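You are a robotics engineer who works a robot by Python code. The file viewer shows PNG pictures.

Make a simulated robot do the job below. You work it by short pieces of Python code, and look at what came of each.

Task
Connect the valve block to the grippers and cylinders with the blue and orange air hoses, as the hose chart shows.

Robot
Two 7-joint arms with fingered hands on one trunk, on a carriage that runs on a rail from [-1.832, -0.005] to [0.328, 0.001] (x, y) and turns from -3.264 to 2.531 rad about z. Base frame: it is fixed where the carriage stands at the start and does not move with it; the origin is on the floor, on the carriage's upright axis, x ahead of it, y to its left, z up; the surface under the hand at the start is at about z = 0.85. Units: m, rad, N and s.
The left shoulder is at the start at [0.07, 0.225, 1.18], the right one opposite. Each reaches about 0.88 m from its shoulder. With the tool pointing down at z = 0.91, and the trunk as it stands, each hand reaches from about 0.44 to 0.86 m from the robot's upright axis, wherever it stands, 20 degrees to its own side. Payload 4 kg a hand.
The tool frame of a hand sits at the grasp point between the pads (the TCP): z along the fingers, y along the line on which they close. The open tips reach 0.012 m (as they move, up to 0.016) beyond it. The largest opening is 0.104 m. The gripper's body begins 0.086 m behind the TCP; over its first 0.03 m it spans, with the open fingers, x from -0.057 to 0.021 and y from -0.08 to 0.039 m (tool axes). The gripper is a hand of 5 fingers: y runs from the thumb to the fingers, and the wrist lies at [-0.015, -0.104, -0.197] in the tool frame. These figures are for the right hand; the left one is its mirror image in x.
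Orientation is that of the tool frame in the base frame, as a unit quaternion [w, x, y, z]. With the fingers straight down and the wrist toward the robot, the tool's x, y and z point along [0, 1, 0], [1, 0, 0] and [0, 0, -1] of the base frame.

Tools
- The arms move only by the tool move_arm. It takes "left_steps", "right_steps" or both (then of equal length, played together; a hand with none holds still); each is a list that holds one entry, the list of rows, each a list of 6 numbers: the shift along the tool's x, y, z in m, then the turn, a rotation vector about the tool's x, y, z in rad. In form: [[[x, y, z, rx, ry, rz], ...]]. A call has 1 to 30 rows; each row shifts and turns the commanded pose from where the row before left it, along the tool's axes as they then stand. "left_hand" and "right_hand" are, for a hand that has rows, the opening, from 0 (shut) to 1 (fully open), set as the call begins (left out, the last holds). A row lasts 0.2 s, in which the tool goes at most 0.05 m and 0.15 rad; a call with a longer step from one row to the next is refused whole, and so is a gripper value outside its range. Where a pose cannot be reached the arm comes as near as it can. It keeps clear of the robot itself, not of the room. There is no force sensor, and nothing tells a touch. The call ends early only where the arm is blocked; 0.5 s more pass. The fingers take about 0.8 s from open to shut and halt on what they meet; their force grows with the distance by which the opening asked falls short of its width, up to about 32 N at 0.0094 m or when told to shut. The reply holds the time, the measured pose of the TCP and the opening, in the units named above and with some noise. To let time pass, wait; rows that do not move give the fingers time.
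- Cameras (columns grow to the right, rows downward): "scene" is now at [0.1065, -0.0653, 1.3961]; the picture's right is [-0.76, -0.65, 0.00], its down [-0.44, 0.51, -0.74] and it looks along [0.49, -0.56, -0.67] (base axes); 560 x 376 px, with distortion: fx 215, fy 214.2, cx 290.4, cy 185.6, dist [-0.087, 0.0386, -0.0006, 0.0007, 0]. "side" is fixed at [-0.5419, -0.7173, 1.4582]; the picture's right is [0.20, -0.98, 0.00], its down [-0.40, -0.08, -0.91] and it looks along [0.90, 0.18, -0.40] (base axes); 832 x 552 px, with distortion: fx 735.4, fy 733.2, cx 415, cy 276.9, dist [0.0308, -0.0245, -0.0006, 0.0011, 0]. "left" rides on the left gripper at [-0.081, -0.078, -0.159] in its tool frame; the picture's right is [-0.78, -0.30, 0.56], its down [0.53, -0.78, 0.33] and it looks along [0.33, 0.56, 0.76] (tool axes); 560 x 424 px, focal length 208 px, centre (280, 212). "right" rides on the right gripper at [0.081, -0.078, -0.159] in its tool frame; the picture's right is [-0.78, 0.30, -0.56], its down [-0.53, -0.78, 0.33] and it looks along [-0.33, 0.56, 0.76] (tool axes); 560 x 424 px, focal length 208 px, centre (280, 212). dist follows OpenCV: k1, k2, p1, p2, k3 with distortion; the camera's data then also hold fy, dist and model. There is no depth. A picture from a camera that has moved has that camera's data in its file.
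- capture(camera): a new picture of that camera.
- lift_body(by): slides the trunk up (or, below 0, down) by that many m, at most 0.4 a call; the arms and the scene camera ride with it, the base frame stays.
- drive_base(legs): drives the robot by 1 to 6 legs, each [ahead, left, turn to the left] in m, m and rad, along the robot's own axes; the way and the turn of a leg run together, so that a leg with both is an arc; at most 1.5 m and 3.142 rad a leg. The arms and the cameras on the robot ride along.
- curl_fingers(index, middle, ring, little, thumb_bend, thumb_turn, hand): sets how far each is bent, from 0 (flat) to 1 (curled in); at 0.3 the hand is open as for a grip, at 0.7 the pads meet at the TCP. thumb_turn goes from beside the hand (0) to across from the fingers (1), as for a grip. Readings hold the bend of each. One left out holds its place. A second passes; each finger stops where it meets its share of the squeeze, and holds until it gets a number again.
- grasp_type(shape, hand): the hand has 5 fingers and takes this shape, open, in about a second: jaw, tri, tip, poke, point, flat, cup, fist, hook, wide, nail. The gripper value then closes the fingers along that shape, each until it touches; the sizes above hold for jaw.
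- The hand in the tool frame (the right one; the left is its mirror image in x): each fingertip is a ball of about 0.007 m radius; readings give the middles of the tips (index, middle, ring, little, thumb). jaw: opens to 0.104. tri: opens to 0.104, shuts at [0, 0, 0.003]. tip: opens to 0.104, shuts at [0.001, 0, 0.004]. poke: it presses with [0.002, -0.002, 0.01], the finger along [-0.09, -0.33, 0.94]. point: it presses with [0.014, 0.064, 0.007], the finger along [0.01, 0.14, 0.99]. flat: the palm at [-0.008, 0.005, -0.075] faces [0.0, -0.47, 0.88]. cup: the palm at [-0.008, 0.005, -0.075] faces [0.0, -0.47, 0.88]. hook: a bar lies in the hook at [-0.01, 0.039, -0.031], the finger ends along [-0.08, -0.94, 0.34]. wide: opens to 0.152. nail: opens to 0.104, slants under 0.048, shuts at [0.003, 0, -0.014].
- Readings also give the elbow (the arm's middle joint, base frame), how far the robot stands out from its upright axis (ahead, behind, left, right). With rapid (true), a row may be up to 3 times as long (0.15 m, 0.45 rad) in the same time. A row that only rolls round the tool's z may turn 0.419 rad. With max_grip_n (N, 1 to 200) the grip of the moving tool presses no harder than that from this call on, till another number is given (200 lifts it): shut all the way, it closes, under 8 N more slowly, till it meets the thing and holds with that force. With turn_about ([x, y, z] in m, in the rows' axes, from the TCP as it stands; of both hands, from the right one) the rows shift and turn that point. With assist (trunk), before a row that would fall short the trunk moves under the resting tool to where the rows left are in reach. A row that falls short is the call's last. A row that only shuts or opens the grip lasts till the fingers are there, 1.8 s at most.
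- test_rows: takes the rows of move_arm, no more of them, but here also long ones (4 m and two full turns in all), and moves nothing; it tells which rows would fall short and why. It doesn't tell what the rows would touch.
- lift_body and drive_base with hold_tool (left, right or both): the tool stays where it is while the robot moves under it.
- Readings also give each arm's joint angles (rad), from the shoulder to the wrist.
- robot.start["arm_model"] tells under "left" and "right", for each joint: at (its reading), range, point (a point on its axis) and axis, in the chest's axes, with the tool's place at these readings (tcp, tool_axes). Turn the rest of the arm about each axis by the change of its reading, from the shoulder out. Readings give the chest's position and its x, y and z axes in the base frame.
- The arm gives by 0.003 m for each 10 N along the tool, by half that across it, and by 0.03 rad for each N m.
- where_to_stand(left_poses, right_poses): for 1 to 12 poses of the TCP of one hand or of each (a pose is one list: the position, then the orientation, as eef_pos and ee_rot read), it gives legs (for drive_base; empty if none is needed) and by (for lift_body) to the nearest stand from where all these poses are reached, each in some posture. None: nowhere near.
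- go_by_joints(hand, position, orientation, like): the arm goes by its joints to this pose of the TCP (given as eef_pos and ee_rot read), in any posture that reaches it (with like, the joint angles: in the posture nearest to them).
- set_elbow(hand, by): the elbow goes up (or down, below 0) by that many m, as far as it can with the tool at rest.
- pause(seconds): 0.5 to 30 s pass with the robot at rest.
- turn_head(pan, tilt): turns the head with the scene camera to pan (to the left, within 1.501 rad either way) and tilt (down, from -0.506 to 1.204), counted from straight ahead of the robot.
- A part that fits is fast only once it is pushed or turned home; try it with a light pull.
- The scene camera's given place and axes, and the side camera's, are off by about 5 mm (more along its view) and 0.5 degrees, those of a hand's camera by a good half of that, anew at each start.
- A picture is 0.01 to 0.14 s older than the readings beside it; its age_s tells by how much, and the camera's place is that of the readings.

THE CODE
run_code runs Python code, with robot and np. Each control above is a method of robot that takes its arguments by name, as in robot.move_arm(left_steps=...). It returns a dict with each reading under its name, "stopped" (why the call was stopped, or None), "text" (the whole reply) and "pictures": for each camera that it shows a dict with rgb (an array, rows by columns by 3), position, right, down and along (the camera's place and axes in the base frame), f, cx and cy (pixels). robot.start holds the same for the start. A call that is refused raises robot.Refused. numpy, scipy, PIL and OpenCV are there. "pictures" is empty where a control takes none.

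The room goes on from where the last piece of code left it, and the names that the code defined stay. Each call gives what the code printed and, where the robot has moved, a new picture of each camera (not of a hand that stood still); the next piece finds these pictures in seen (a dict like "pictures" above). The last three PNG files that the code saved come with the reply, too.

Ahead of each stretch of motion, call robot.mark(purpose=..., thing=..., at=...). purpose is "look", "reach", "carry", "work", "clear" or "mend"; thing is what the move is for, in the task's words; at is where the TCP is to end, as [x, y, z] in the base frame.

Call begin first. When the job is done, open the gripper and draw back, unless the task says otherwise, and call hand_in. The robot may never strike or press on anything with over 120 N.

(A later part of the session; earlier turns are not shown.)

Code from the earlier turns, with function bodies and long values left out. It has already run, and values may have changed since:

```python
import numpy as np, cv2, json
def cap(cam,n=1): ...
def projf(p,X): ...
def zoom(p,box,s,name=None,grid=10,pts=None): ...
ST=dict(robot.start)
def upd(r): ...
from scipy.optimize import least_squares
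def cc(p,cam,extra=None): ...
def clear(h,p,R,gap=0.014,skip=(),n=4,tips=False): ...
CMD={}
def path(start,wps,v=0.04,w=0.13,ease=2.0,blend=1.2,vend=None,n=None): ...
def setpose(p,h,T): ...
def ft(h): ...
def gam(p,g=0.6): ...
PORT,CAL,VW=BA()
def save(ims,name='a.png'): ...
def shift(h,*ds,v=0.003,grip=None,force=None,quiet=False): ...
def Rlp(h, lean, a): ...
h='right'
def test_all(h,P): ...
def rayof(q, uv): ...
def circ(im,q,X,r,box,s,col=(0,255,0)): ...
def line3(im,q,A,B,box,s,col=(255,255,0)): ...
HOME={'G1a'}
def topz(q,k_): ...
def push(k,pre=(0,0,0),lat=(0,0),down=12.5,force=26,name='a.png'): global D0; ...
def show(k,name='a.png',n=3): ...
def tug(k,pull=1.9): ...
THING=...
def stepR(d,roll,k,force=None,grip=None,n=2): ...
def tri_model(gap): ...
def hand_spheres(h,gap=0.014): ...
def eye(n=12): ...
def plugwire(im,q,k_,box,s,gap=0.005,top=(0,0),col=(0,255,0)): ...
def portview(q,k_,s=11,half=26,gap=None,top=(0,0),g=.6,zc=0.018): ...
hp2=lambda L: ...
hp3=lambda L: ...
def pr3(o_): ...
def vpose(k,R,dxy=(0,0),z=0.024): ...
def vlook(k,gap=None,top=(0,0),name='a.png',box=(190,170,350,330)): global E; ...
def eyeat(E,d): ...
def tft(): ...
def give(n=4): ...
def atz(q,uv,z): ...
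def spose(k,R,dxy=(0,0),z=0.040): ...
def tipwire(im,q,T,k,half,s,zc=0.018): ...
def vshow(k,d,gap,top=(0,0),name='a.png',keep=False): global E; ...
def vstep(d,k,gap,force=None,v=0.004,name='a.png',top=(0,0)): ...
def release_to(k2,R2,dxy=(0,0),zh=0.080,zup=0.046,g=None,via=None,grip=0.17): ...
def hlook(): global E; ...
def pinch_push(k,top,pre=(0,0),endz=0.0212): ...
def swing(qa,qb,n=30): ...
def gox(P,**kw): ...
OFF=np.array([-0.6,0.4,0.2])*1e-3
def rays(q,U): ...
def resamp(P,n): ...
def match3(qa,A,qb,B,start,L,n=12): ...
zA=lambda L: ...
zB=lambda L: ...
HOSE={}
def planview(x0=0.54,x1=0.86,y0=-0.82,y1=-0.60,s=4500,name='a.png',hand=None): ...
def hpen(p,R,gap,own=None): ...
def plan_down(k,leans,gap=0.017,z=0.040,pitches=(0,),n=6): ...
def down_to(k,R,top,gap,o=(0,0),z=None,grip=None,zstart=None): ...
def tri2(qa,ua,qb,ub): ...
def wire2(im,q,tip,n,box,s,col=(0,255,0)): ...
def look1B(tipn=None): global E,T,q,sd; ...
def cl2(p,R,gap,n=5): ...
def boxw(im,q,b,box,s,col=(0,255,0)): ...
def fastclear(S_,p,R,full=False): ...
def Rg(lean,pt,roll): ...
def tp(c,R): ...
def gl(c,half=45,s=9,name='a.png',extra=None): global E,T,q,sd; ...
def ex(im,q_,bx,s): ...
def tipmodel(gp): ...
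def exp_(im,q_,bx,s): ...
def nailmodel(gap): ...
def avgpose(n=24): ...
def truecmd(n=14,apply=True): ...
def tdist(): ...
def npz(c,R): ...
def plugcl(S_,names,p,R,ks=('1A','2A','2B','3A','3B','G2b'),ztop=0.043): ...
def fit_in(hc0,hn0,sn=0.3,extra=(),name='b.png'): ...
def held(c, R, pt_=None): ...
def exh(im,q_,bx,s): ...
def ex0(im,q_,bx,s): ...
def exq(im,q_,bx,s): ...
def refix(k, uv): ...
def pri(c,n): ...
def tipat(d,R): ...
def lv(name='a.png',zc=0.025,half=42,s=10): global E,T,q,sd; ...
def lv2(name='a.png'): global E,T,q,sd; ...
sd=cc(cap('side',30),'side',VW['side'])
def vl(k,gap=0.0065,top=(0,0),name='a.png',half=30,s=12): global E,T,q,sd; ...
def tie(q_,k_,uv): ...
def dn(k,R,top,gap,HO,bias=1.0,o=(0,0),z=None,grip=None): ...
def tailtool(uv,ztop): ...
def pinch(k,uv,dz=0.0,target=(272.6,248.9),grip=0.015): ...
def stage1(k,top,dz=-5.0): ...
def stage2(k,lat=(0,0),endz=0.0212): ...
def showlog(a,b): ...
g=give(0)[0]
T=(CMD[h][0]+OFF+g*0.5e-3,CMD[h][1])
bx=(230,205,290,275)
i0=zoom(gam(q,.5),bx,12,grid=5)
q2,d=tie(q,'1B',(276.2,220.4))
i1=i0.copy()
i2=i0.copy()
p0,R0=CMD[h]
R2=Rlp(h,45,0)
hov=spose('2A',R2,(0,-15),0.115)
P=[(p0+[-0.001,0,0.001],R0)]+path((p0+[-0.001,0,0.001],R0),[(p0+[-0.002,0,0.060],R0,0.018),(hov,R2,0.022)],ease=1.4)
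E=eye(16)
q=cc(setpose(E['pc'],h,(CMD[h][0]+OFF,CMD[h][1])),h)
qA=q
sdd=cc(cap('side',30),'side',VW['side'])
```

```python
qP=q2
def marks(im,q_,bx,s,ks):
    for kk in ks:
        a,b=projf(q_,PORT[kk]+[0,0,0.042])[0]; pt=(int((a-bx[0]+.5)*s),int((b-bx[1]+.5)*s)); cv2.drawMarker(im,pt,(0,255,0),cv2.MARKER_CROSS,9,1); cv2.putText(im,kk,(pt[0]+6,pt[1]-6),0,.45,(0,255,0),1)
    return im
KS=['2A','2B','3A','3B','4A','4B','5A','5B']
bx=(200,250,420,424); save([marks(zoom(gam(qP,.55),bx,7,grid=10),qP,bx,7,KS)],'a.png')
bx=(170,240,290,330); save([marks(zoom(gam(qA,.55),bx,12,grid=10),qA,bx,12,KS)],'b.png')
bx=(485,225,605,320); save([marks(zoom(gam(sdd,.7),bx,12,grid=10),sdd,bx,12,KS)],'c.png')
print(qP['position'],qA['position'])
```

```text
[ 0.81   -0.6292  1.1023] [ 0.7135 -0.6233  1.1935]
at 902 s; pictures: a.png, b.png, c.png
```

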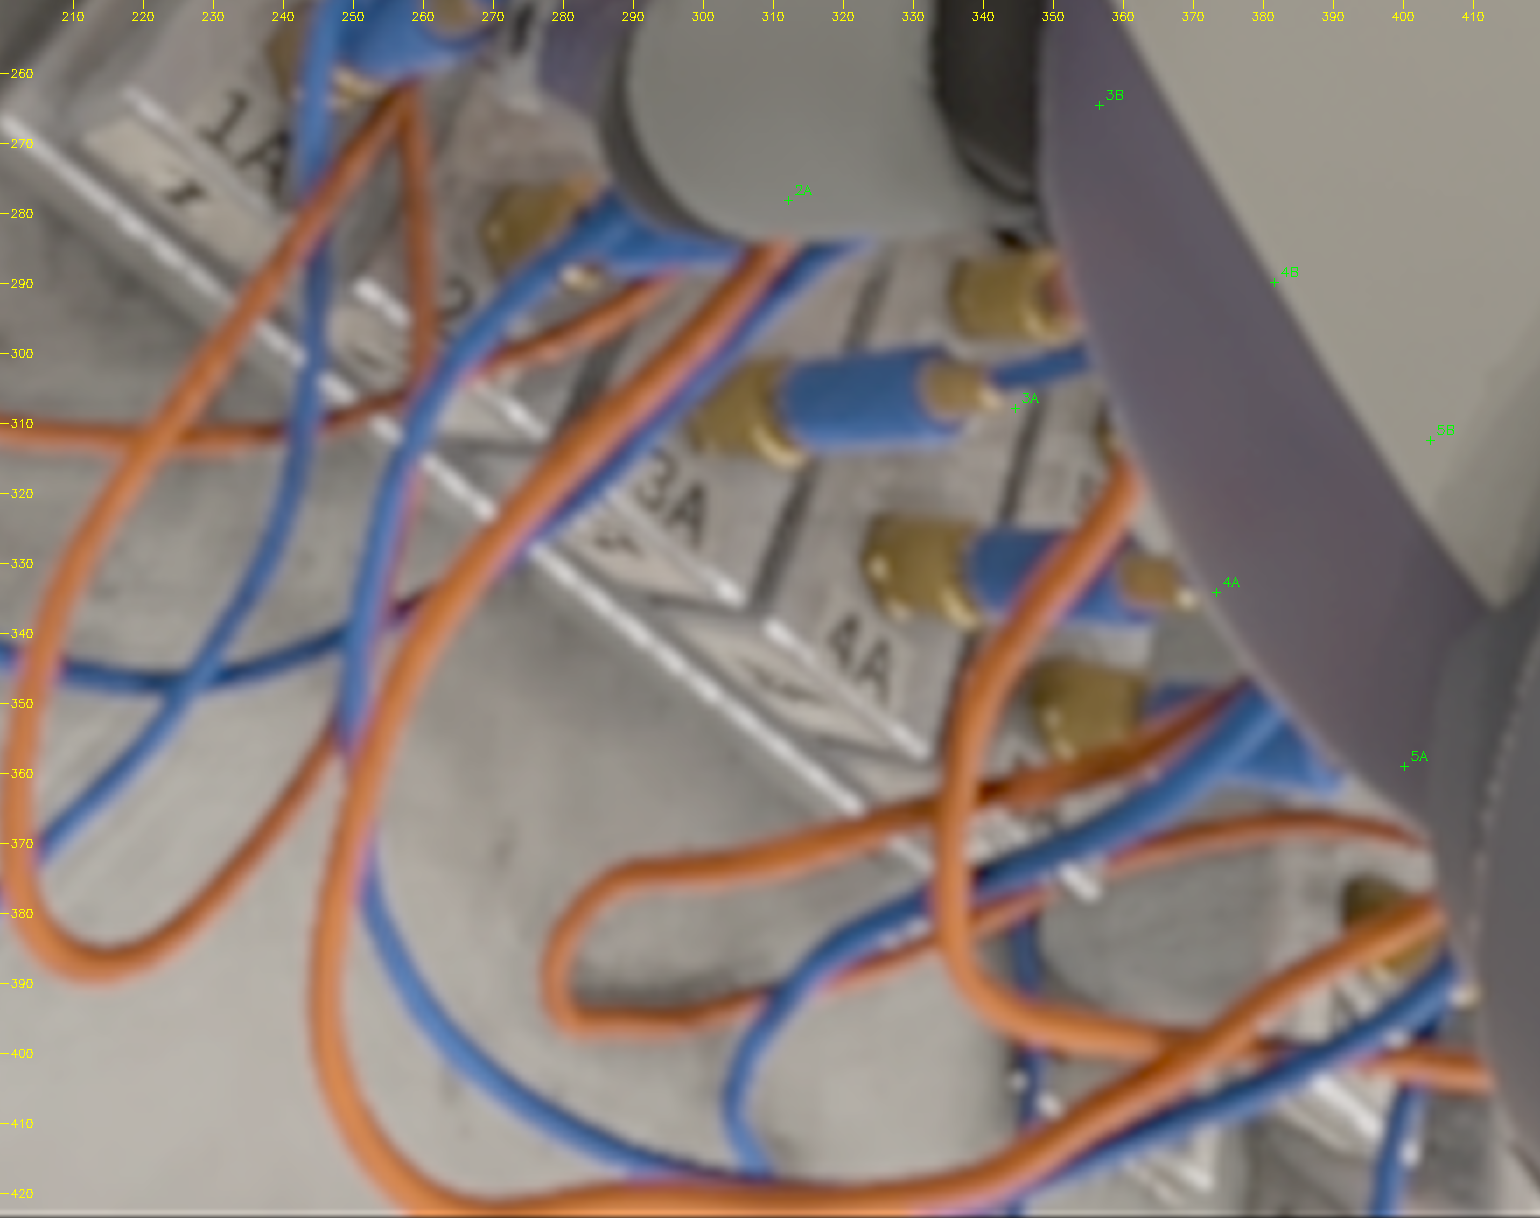

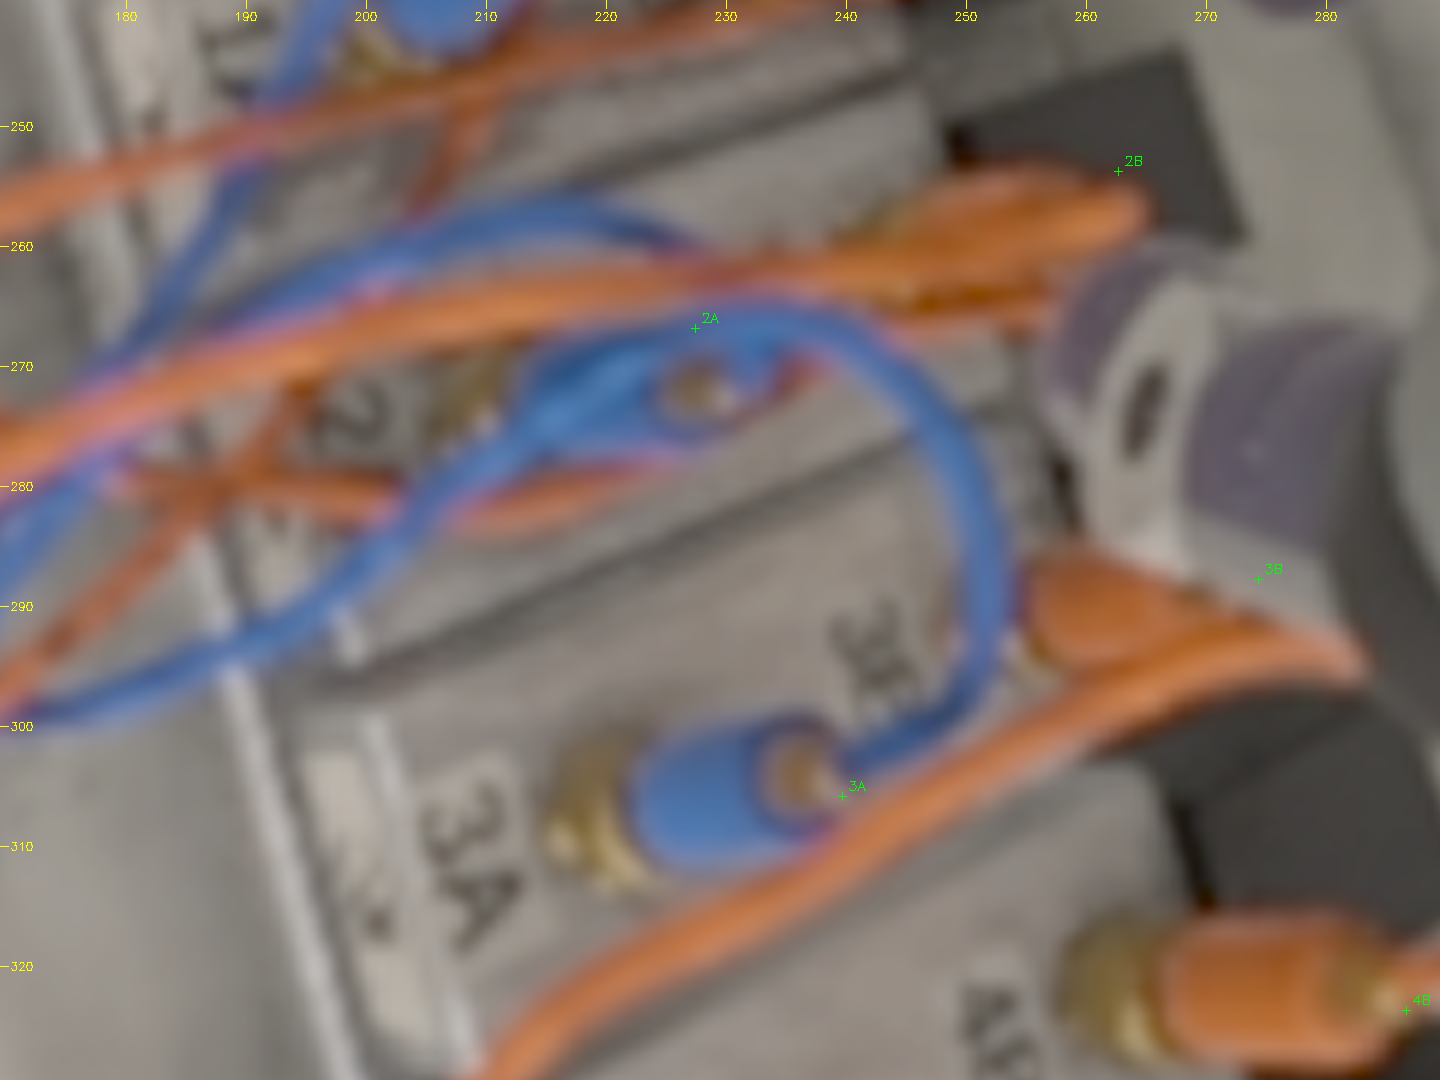

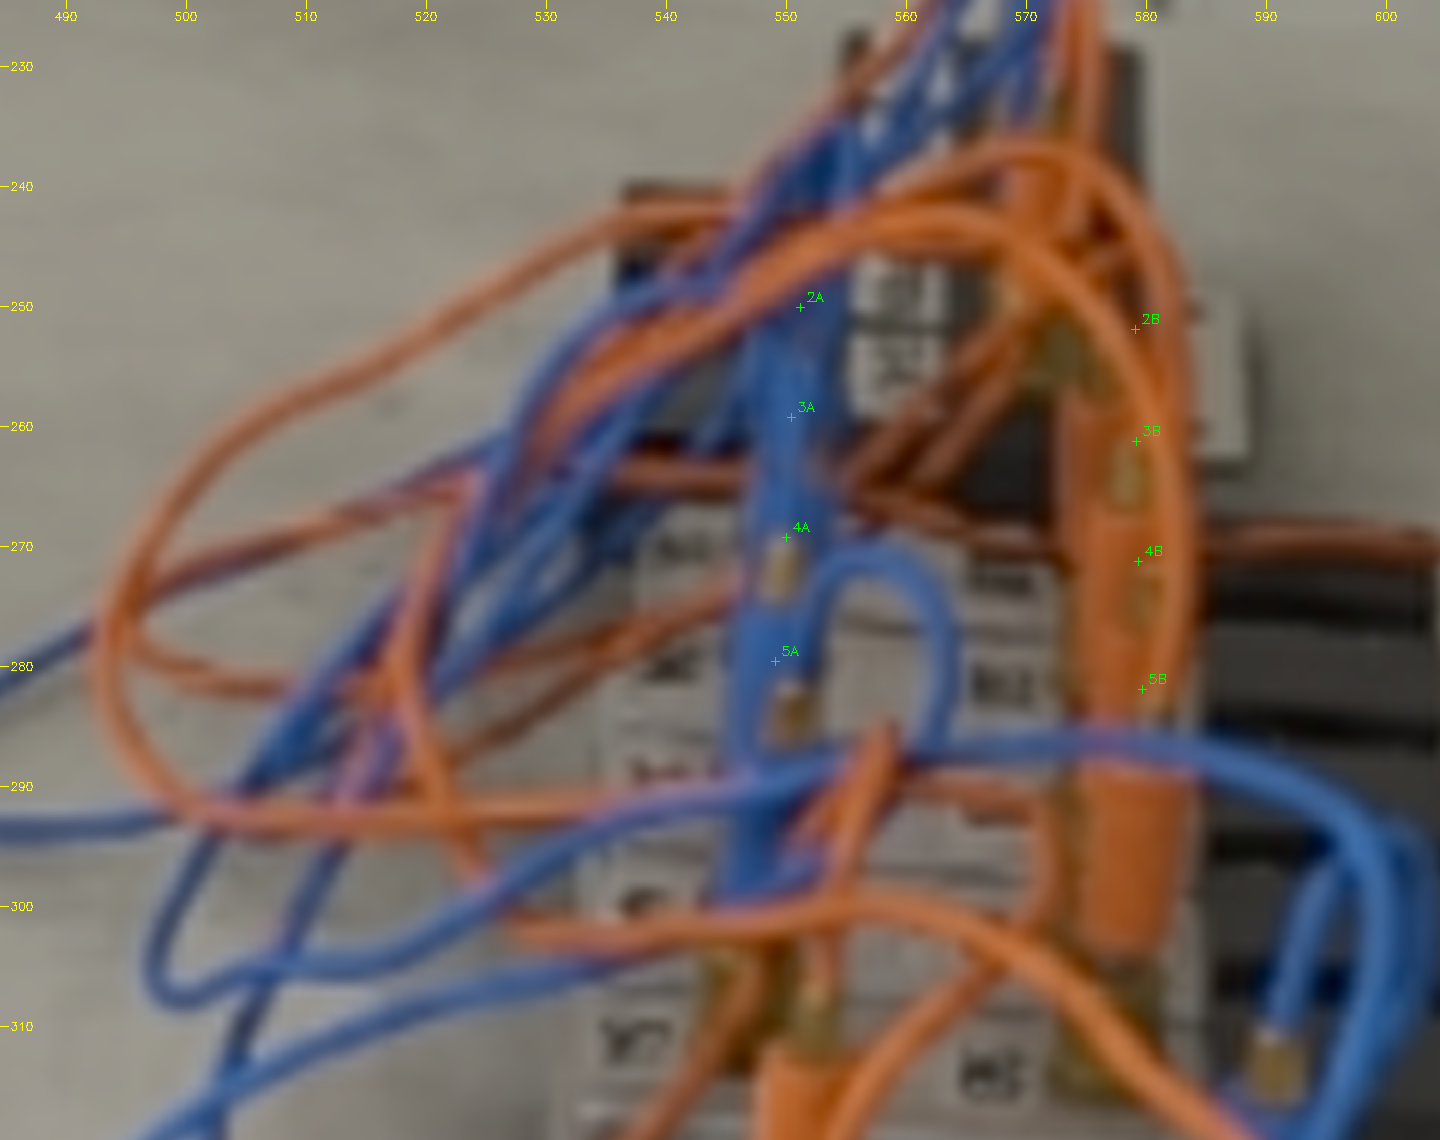

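```python
SHAPE='tri'
TC3=np.array([0.0,0.0027,0.004])
def cpose(k,R,dxy=(0,0),z=0.040): return PORT[k]+[dxy[0]*1e-3,dxy[1]*1e-3,z]-R@TC3-OFF
k='3A'; R=Rlp(h,0,0)
print(clear(h,CMD[h][0],CMD[h][1],0.10,n=3), clear(h,cpose(k,R,(0,0),0.031)+OFF,R,0.0,skip=('3A',),n=4))
hov=cpose(k,R,(0,0),0.085)
P=path(CMD[h],[(hov+[0.004,0,0.025],R,0.02),(hov,R,0.014)],ease=1.4,w=0.14); print(len(P),test_all(h,P)[:60])
robot.mark(purpose='reach',thing=THING[k]+', to press it home',at=[float(x) for x in cpose(k,R)])
upd(robot.grasp_type(shape='tri',hand='right'))
gox(P,grip=0.15); ft(h)
def tips3(T):
    f=np.array(ST[h+'_fingertips']); return f[[0,1,4]]@T[1].T+T[0]
def v3(k,gap=0.006,top=(0,0),name='a.png',half=26,s=14):
    global E,q,T,sd
    E=eye(14); g=give(0)[0]; T=(CMD[h][0]+OFF+g*0.5e-3,CMD[h][1]); q=cc(setpose(E['pc'],h,T),h); sd=E['side']; E['q']=q; E['T']=T
    uv=projf(q,PORT[k]+[0,0,0.026])[0]; bx=(int(uv[0]-half),int(uv[1]-half),int(uv[0]-half)+2*half,int(uv[1]-half)+2*half)
    i0=zoom(gam(q,.5),bx,s,grid=5); i1=i0.copy(); plugwire(i1,q,k,bx,s,gap,top)
    for X_ in tips3(T): circ(i1,q,X_,0.0065,bx,s,(255,255,0))
    us=projf(sd,PORT[k])[0]; sc=480/(0.10*735/np.linalg.norm(PORT[k]-sd['position'])); hw=240/sc; b2=(int(us[0]-hw),int(us[1]-2.5*hw),int(us[0]+hw),int(us[1]+0.5*hw)); i2=zoom(gam(sd,.7),b2,sc,grid=10); line3(i2,sd,PORT[k],PORT[k]+[0,0,0.055],b2,sc,(0,255,0))
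    save([i0,i1,i2],name); print(' give',g.round(1),'tips',((tips3(T)-PORT[k])*1e3).round(1).tolist())
v3(k)
```

```text
[(0.0627, 'chart', 'mid'), (0.0712, '1B', 'index'), (0.0726, '3A', 'thumb')] [(0.0202, '3B', 'mid'), (0.0204, '4A', 'mid'), (0.0209, '2A', 'index'), (0.033, '2B', 'index')]
9 every row is in reach
right fingertips at the last pose, as 
t=904.9 right at [ 0.6699 -0.7144  1.0078] meas-cmd [-0.1372 -1.2379 -0.4512] [ 0.11  0.11 -0.11] fk-cmd [-0.8  0.8  0.2] gap 0.0136 q [0.881, 0.438, 1.616, 1.686, -0.819, -1.248, -0.232] elbow [0.7093, -0.3053, 1.1202] chest z 1.3125
 tips idx [ 9.4 13.3  3.4] mid [-9.5 13.7  4.1] thumb [  0.3 -13.3   4.1] bend [0.65, 0.65, 0.95, 0.96, 0.65, 1.0]
 give [ 0.1 -0.6 -0.3] tips [[9.5, -10.9, 85.4], [-9.4, -11.3, 84.7], [0.4, 15.7, 84.7]]
at 905 s; pictures: scene, right, side, a.png
```

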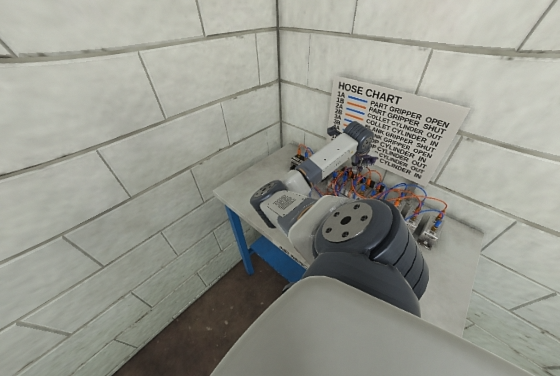

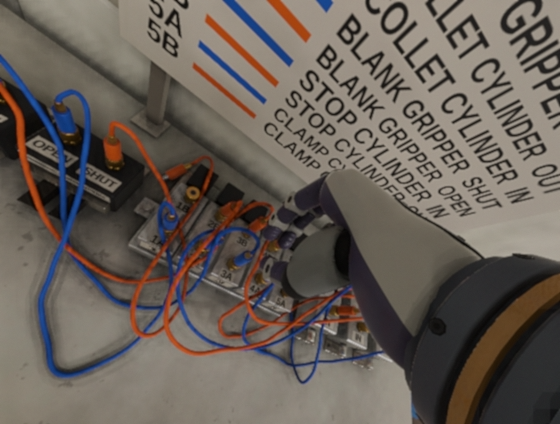

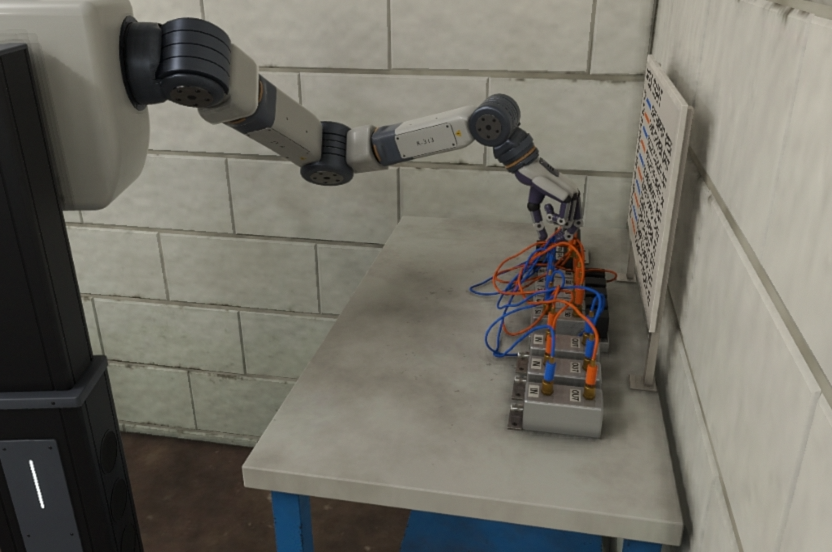

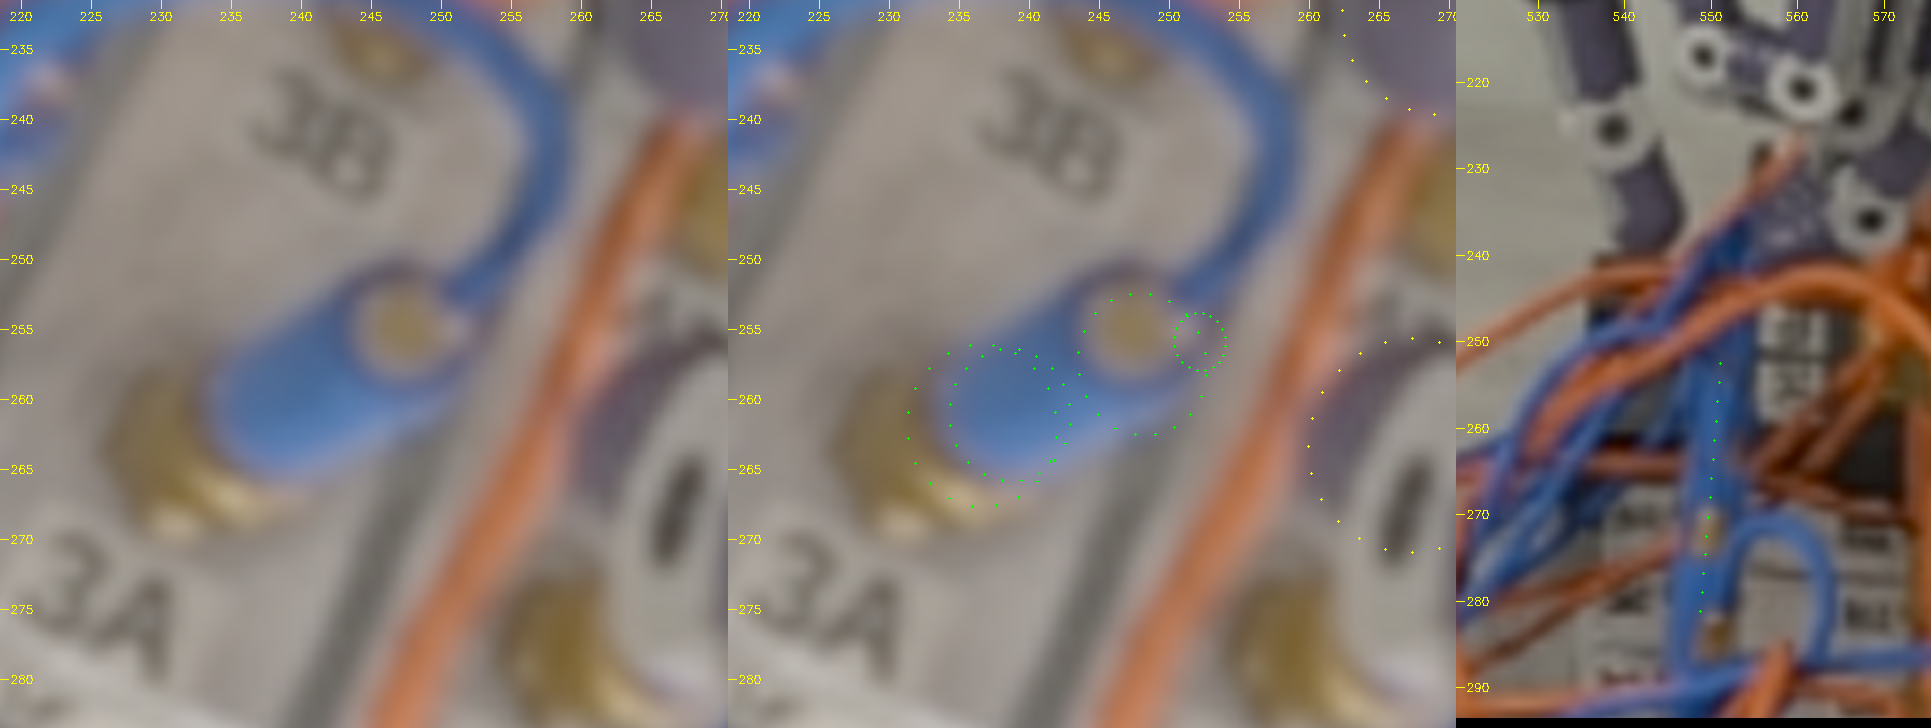

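```python
def trin(obs):
    A=np.zeros((3,3)); b=np.zeros(3)
    for q_,uv in obs:
        d=rayof(q_,uv); M=np.eye(3)-np.outer(d,d); A+=M; b+=M@q_['position']
    X=np.linalg.solve(A,b); return X,[ (projf(q_,X)[0]-np.array(uv)).round(1).tolist() for q_,uv in obs]
qB=q
X,r_=trin([(qP,(340.5,305.5)),(qA,(238.8,304.3)),(qB,(250.3,254.0))]); print(((X-PORT[k])*1e3).round(1),r_)
for q_,uv in [(qP,(340.5,305.5)),(qA,(238.8,304.3)),(qB,(250.3,254.0))]: print(((atz(q_,uv,PORT[k][2]+0.041)-PORT[k])*1e3).round(1))
bx=(180,190,330,340); save([marks(zoom(gam(qB,.55),bx,9,grid=10),qB,bx,9,KS)],'b.png')
```

```text
[ 1.2 -1.8 37.6] [[0.0, -0.2], [0.4, -0.2], [-0.2, 0.6]]
[ 4.4  0.4 41. ]
[ 1.7  0.1 41. ]
[ 2.5 -1.2 41. ]
at 905 s; pictures: b.png
```

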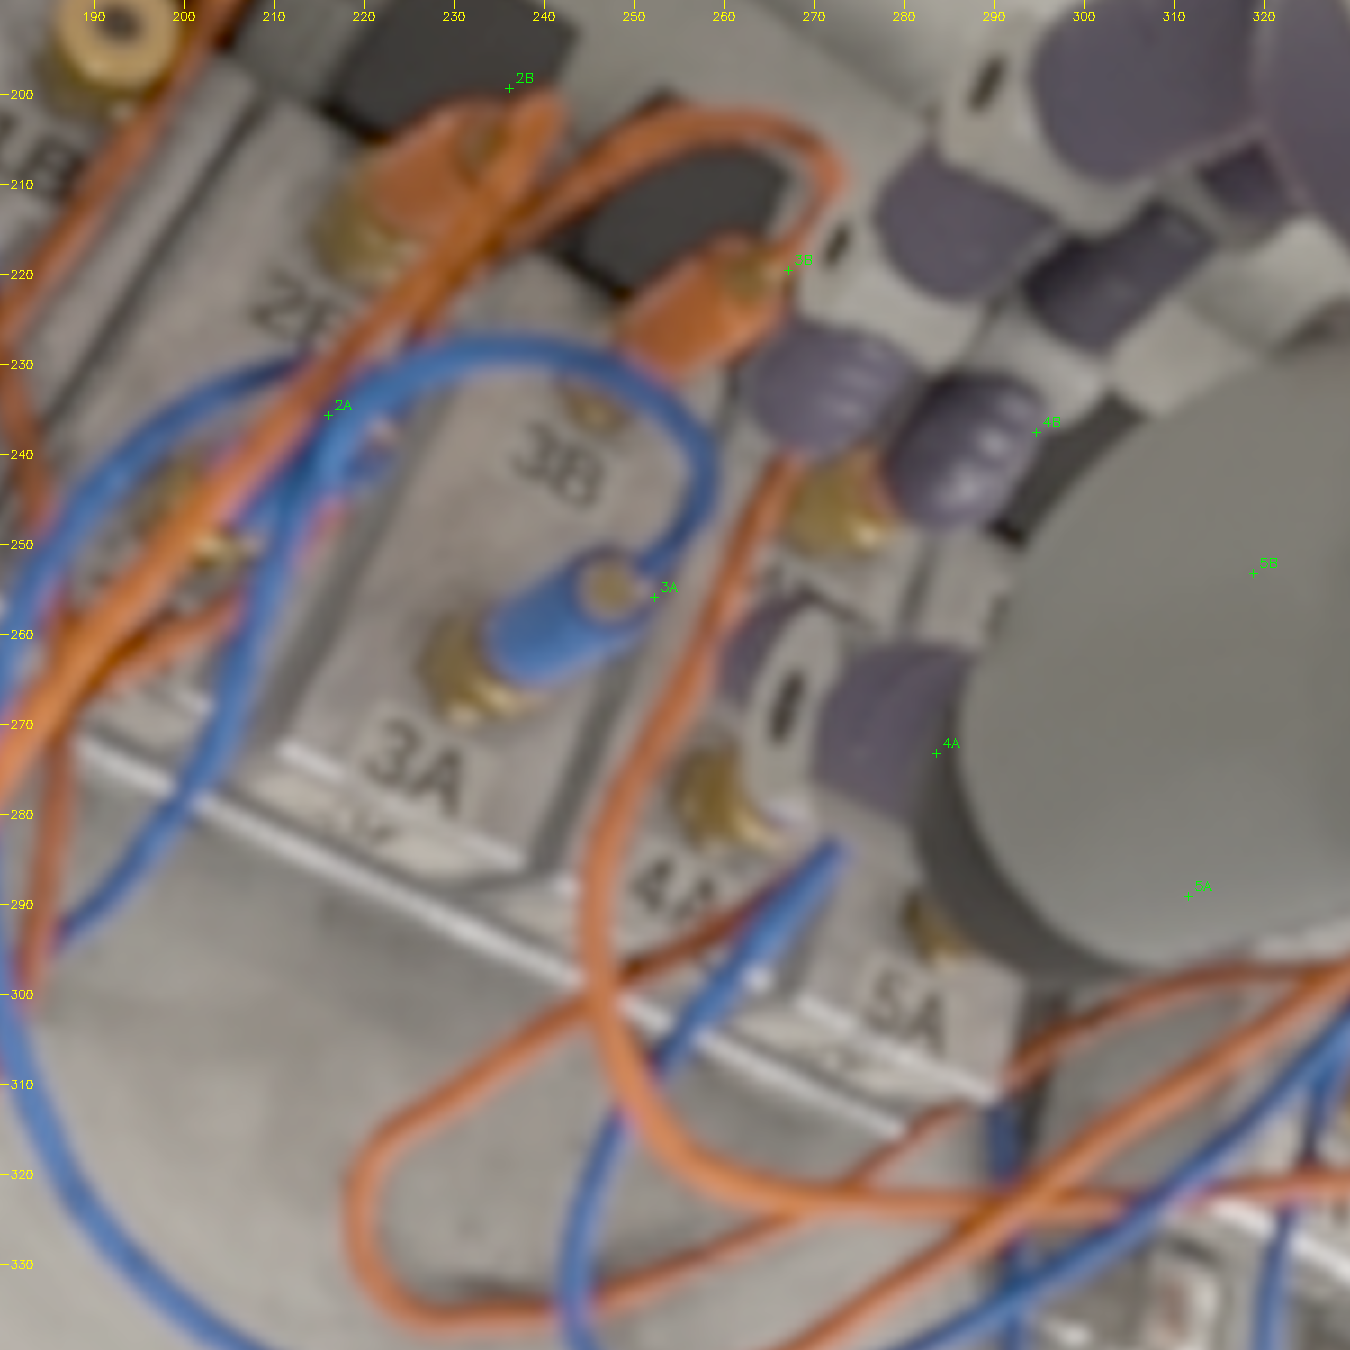

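```python
TR={'3A':([(238.8,304.3),(246,301),(250.5,296),(252,287),(249.5,277),(243,269.5),(234,266),(224,268),(214,275),(205,282),(196,290),(185,296),(170,300)],
          [(250.3,254),(255,249.5),(257.8,243),(256,237),(249,231),(238,228.5),(226,230),(216,237),(210,247),(207,260),(204,272),(198,282),(188,293)]),
    '2B':([(259,258),(263,257),(255,259.5),(240,262),(220,264),(200,267),(185,272),(170,279),(150,293)],
          [(236,203),(240,202),(237,208),(231,217),(220,228),(208,241),(196,255),(186,266),(180,275)]),
    '4B':([(282,295),(276,293),(268,294),(255,301),(235,313),(218,323),(205,338),(198,355),(197,370)],
          [(268,239),(264,246),(259,258),(254,268),(248,280),(245,290),(247,302),(252,313),(260,321)]),
    '2A':([(228,261),(222,258.5),(215,257),(207,259),(198,263),(188,268),(178,275),(165,285)],
          [(214,230),(207,232),(199,236),(191,243),(185,251),(181,261),(179,272),(178,285)])}
HOSE.clear()
for kk,(A,B) in TR.items():
    X,c=match3(qA,A,qB,B,None,None); HOSE[kk]=X; print(kk,round(c,2)); print(((X[::4]-PORT[kk])*1e3).round().astype(int).tolist())
planview(x0=0.56,x1=0.80)
```

```text
3A 1.45
[[2, -4, 43], [4, -5, 53], [10, -9, 61], [20, -13, 60], [30, -10, 61], [39, -4, 62], [43, 0, 53], [44, 6, 39], [40, 12, 26], [37, 21, 23], [33, 29, 14], [30, 37, 0], [29, 44, -15]]
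2B 1.03
[[-4, 4, 44], [-3, 16, 54], [-2, 30, 55], [1, 41, 54], [3, 51, 51], [6, 63, 53], [8, 72, 55], [9, 78, 53], [9, 83, 47], [10, 90, 37]]
4B 6.75
[[53, 43, 99], [51, 40, 87], [48, 40, 76], [46, 44, 68], [44, 52, 63], [43, 60, 58], [42, 68, 53], [40, 76, 46], [36, 83, 41], [33, 90, 42], [29, 97, 47], [23, 101, 46], [16, 103, 45]]
2A 0.5
[[8, 0, 44], [11, 4, 43], [14, 10, 43], [16, 13, 39], [16, 15, 33], [16, 18, 24], [16, 23, 19], [15, 29, 19], [14, 35, 25], [12, 41, 28], [10, 46, 34], [9, 51, 36]]
at 905 s; pictures: a.png
```

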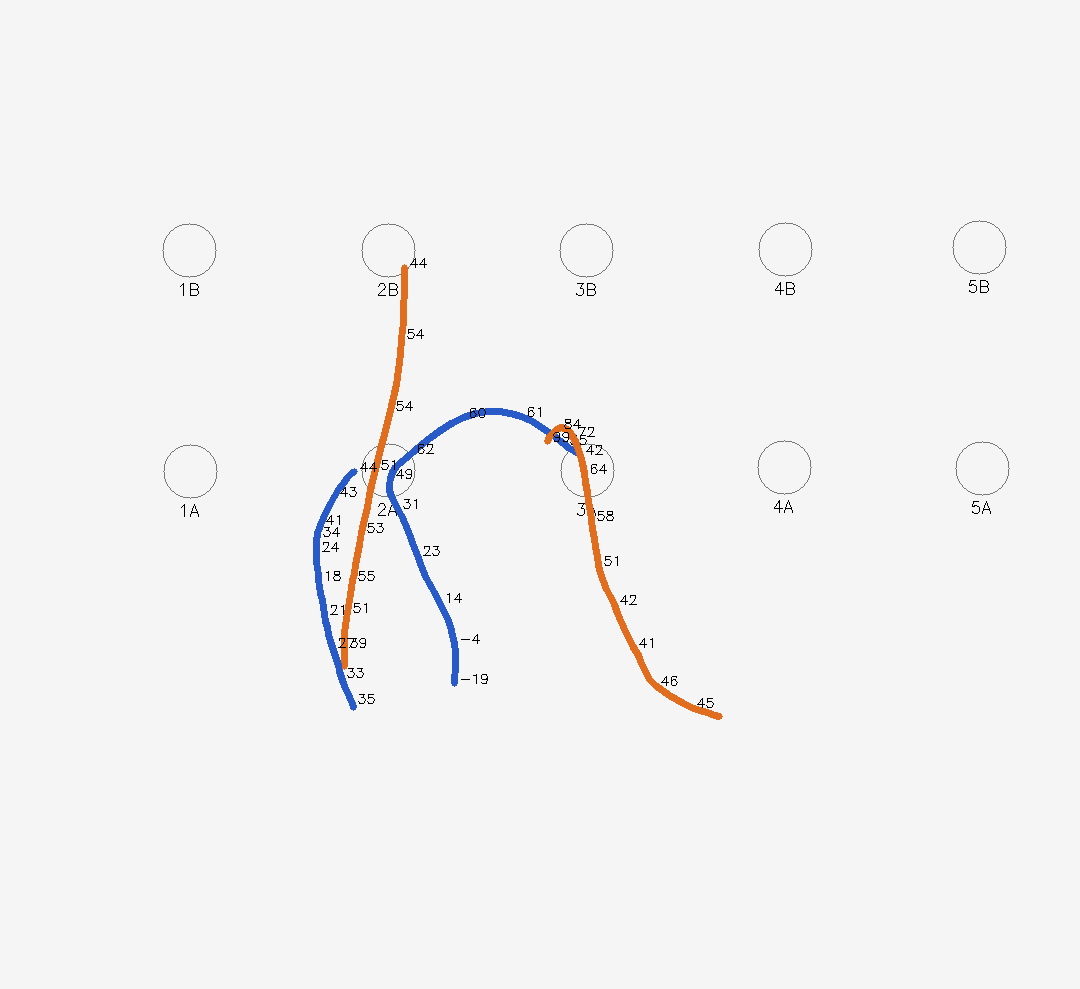

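```python
def hfit(init,obs,n=22,lam=0.25,start=None):
    X0=resamp(np.array(init,float),n); L=np.linalg.norm(np.diff(X0,axis=0),axis=1).mean()
    def dens_(X): t=np.linspace(0,n-1,8*n); return np.stack([np.interp(t,np.arange(n),X[:,i]) for i in range(3)],1)
    def res(v):
        X=v.reshape(n,3)*1e-3; Dn=dens_(X); r=[]
        for q_,U in obs:
            P_=projf(q_,Dn); U=np.array(U,float); a=P_[:-1]; d=P_[1:]-a; t=np.clip(((U[:,None]-a[None])*d[None]).sum(2)/((d*d).sum(1)+1e-9),0,1)
            r+=list(np.linalg.norm(U[:,None]-a[None]-t[...,None]*d[None],axis=2).min(1))
        r+=list(lam*(X[2:]-2*X[1:-1]+X[:-2]).ravel()*1e3); r+=list(0.3*(np.linalg.norm(np.diff(X,axis=0),axis=1)-L)*1e3)
        r+=list((X[0]-X0[0])*1e3*0.7)+list((X[1,:2]-X[0,:2])*1e3*0.25); r+=list(0.02*(X-X0).ravel()*1e3)
        return np.array(r)
    s_=least_squares(res,X0.ravel()*1e3,loss='soft_l1',max_nfev=60); X=s_.x.reshape(n,3)*1e-3; m=sum(len(U) for _,U in obs); print(' rms px',np.sqrt((s_.fun[:m]**2).mean()).round(2)); return resamp(X,60)
P4=PORT['4B']
init=P4+np.array([(0,0,41),(2,-2,60),(12,0,78),(28,18,80),(42,40,70),(44,55,60),(42,68,53),(38,80,44),(30,95,45),(16,103,45)])*1e-3
HOSE['4B']=hfit(init,[(qA,[(286,322),(295,320),(299,311),(297,304)]+TR['4B'][0]),(qB,TR['4B'][1]),(qP,[(360,316),(352,328),(343,340),(337,355),(336,375),(339,390)]),(sdd,[(583,258),(579,243),(571,237),(560,240)])])
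print(((HOSE['4B'][::4]-PORT['3A'])*1e3).round().astype(int).tolist())
init=np.vstack([PORT['3A']+[0.002,-0.001,0.040],HOSE['3A'][2::4]])
HOSE['3A']=hfit(init,[(qA,TR['3A'][0]),(qB,TR['3A'][1]),(qP,[(342,304),(353,301),(287,280),(275,290),(263,303),(256,320),(251,345)])])
print(((HOSE['3A'][::4]-PORT['3A'])*1e3).round().astype(int).tolist())
def drawh(im,q_,bx,s):
    for kk,X in HOSE.items():
        for a,b in projf(q_,X): cv2.circle(im,(int(round((a-bx[0]+.5)*s)),int(round((b-bx[1]+.5)*s))),2,(0,255,0),-1)
    return im
bx=(485,225,605,320); save([drawh(zoom(gam(sdd,.7),bx,9,grid=10),sdd,bx,9)],'b.png')
planview(x0=0.56,x1=0.80)
```

```text
rms px 0.45
[[-43, -50, 41], [-41, -52, 54], [-35, -53, 66], [-26, -49, 76], [-17, -43, 84], [-7, -35, 87], [2, -25, 85], [5, -14, 78], [3, -4, 69], [0, 6, 61], [-2, 17, 53], [-5, 27, 44], [-10, 37, 37], [-20, 45, 32], [-30, 53, 29]]
 rms px 2.08
[[2, -1, 40], [4, -4, 53], [10, -8, 64], [23, -11, 66], [35, -9, 60], [42, -5, 48], [42, -2, 35], [44, -3, 21], [43, -4, 7], [41, -2, -7], [39, 3, -19], [34, 11, -30], [28, 22, -36], [28, 35, -38], [29, 48, -34]]
at 905 s; pictures: b.png, a.png
```

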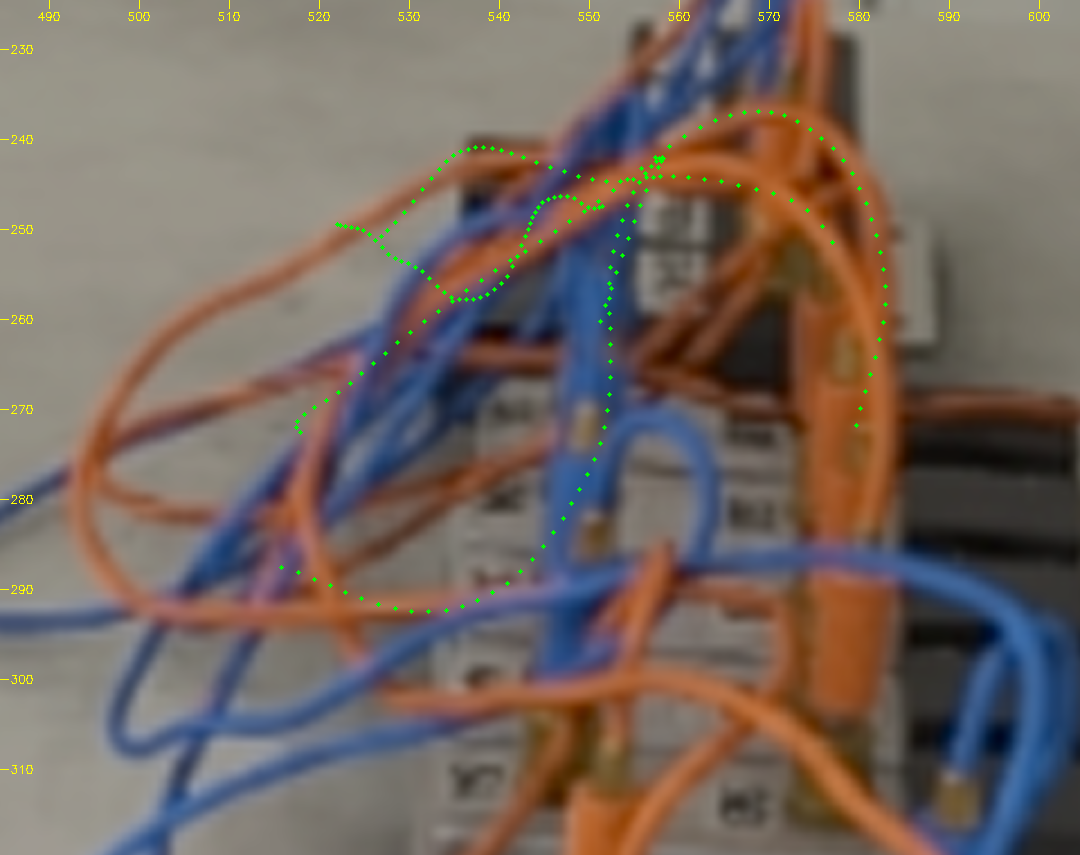

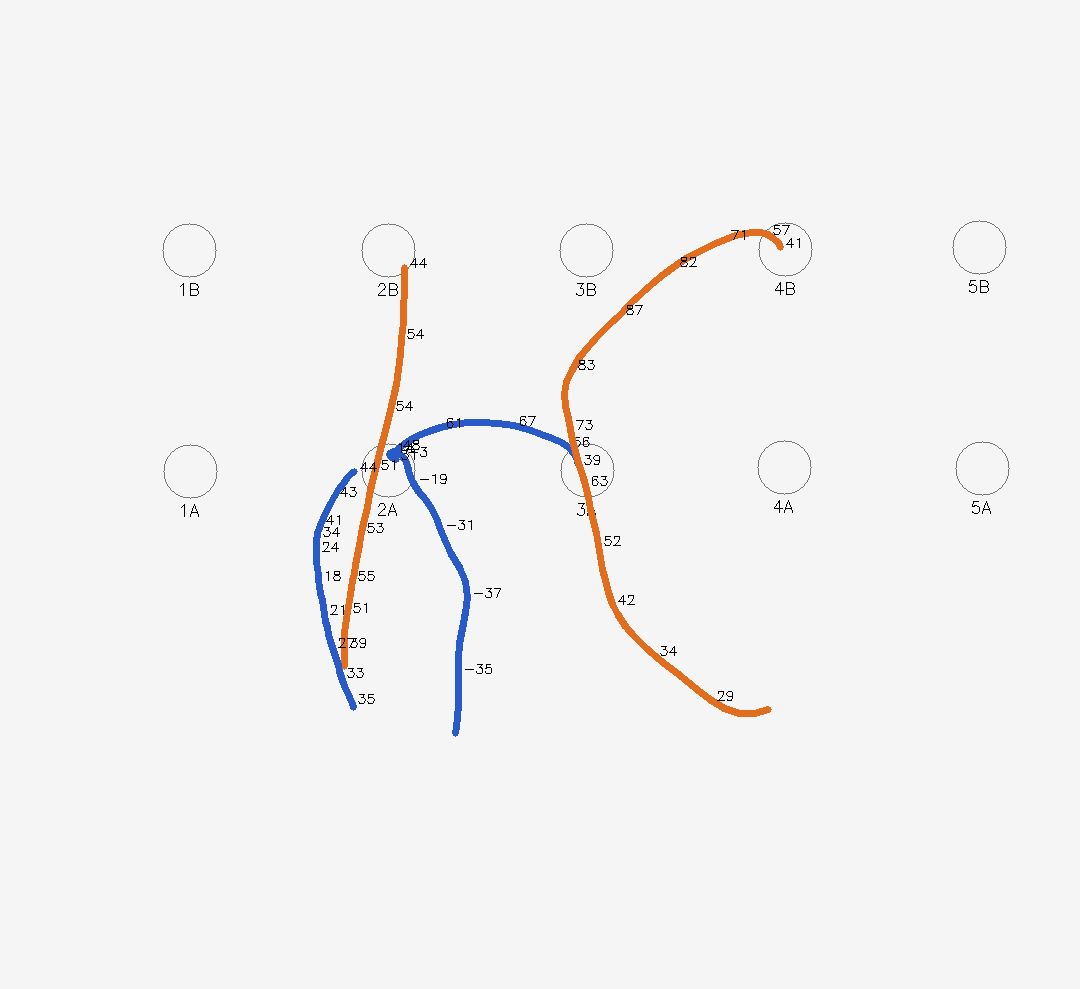

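```python
X,c=match3(qA,TR['3A'][0],qB,TR['3A'][1],None,None)
HOSE['3A']=hfit(np.vstack([PORT['3A']+[0.002,-0.001,0.040],X[2::4]]),[(qA,TR['3A'][0]),(qB,TR['3A'][1]),(qP,[(342,304),(353,301),(320,285),(308,294),(295,308),(277,325),(257,336)])])
init=PORT['3B']+np.array([(0,0,41),(3,-1,55),(12,2,62),(24,10,56),(32,22,42),(35,35,25),(36,48,10),(40,62,0),(50,80,-10)])*1e-3
HOSE['3B']=hfit(init,[(qB,[(266,219),(271,211),(268,205),(258,203),(247,208),(236,216),(226,226),(222,238),(215,249),(205,258),(190,265)]),(qA,[(257,265),(243,267.5),(236,271),(228,277),(212,282),(195,280),(180,279)]),(qP,[(296,289),(280,297),(265,303),(240,311)])])
init=PORT['2A']+np.array([(-2,-1,41),(0,-2,52),(8,3,56),(13,14,52),(14,26,42),(13,40,30),(10,54,15)])*1e-3
HOSE['2A']=hfit(init,[(qA,[(231,272),(234,270),(233,265)]+TR['2A'][0]),(qB,[(220,241),(223,238)]+TR['2A'][1]),(qP,[(287,280),(275,290),(263,303),(256,320),(251,345)])])
for kk in ('3A','3B','2A'): print(kk,((HOSE[kk][::5]-PORT[kk])*1e3).round().astype(int).tolist())
planview(x0=0.56,x1=0.80)
plan_down('3A',[-45,-30,-15,0,60,75,90],gap=0.016,n=10)
```

```text
rms px 0.43
 rms px 0.37
 rms px 0.56
3A [[2, -1, 40], [4, -5, 54], [12, -8, 66], [26, -9, 69], [39, -4, 66], [45, 7, 58], [44, 14, 45], [39, 20, 32], [35, 26, 20], [31, 32, 7], [29, 39, -6], [30, 46, -19]]
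3B [[1, 0, 41], [4, -4, 55], [17, -4, 62], [28, 4, 57], [33, 14, 47], [37, 24, 36], [36, 33, 25], [32, 42, 14], [32, 52, 2], [36, 61, -9], [43, 71, -17], [49, 82, -26]]
2A [[-5, 1, 41], [-6, -3, 49], [3, -2, 51], [10, 3, 48], [14, 9, 41], [16, 13, 33], [16, 19, 25], [15, 25, 17], [14, 32, 10], [10, 39, 6], [7, 48, 4], [4, 56, 6]]
   (np.float64(6.8), -45, 0, [0.0, -0.0], np.float64(2.0), '4B', np.float64(1.6))
   (np.float64(6.9), 90, 0, [-5.0, 24.0], 0, None, np.float64(14.3))
   (np.float64(8.5), 90, 0, [-5.0, 16.0], np.float64(0.5), '3A', np.float64(15.2))
   (np.float64(9.2), 90, 0, [0.0, 16.0], np.float64(0.8), '4B', np.float64(14.9))
   (np.float64(13.8), 75, 0, [-1.0, 17.0], np.float64(2.1), '2A', np.float64(16.7))
   (np.float64(14.3), 90, 0, [0.0, 24.0], np.float64(2.5), '4B', np.float64(14.3))
   (np.float64(18.5), 60, 0, [-4.0, -16.0], np.float64(3.9), '4B', np.float64(14.7))
   (np.float64(18.7), 75, 0, [-1.0, -24.0], np.float64(3.8), '3B', np.float64(15.3))
   (np.float64(19.6), -45, 0, [-6.0, 6.0], np.float64(6.4), '4B', 0.0)
   (np.float64(20.0), 90, 0, [-0.0, -8.0], np.float64(4.5), '3A', np.float64(15.0))
at 905 s; pictures: a.png
```

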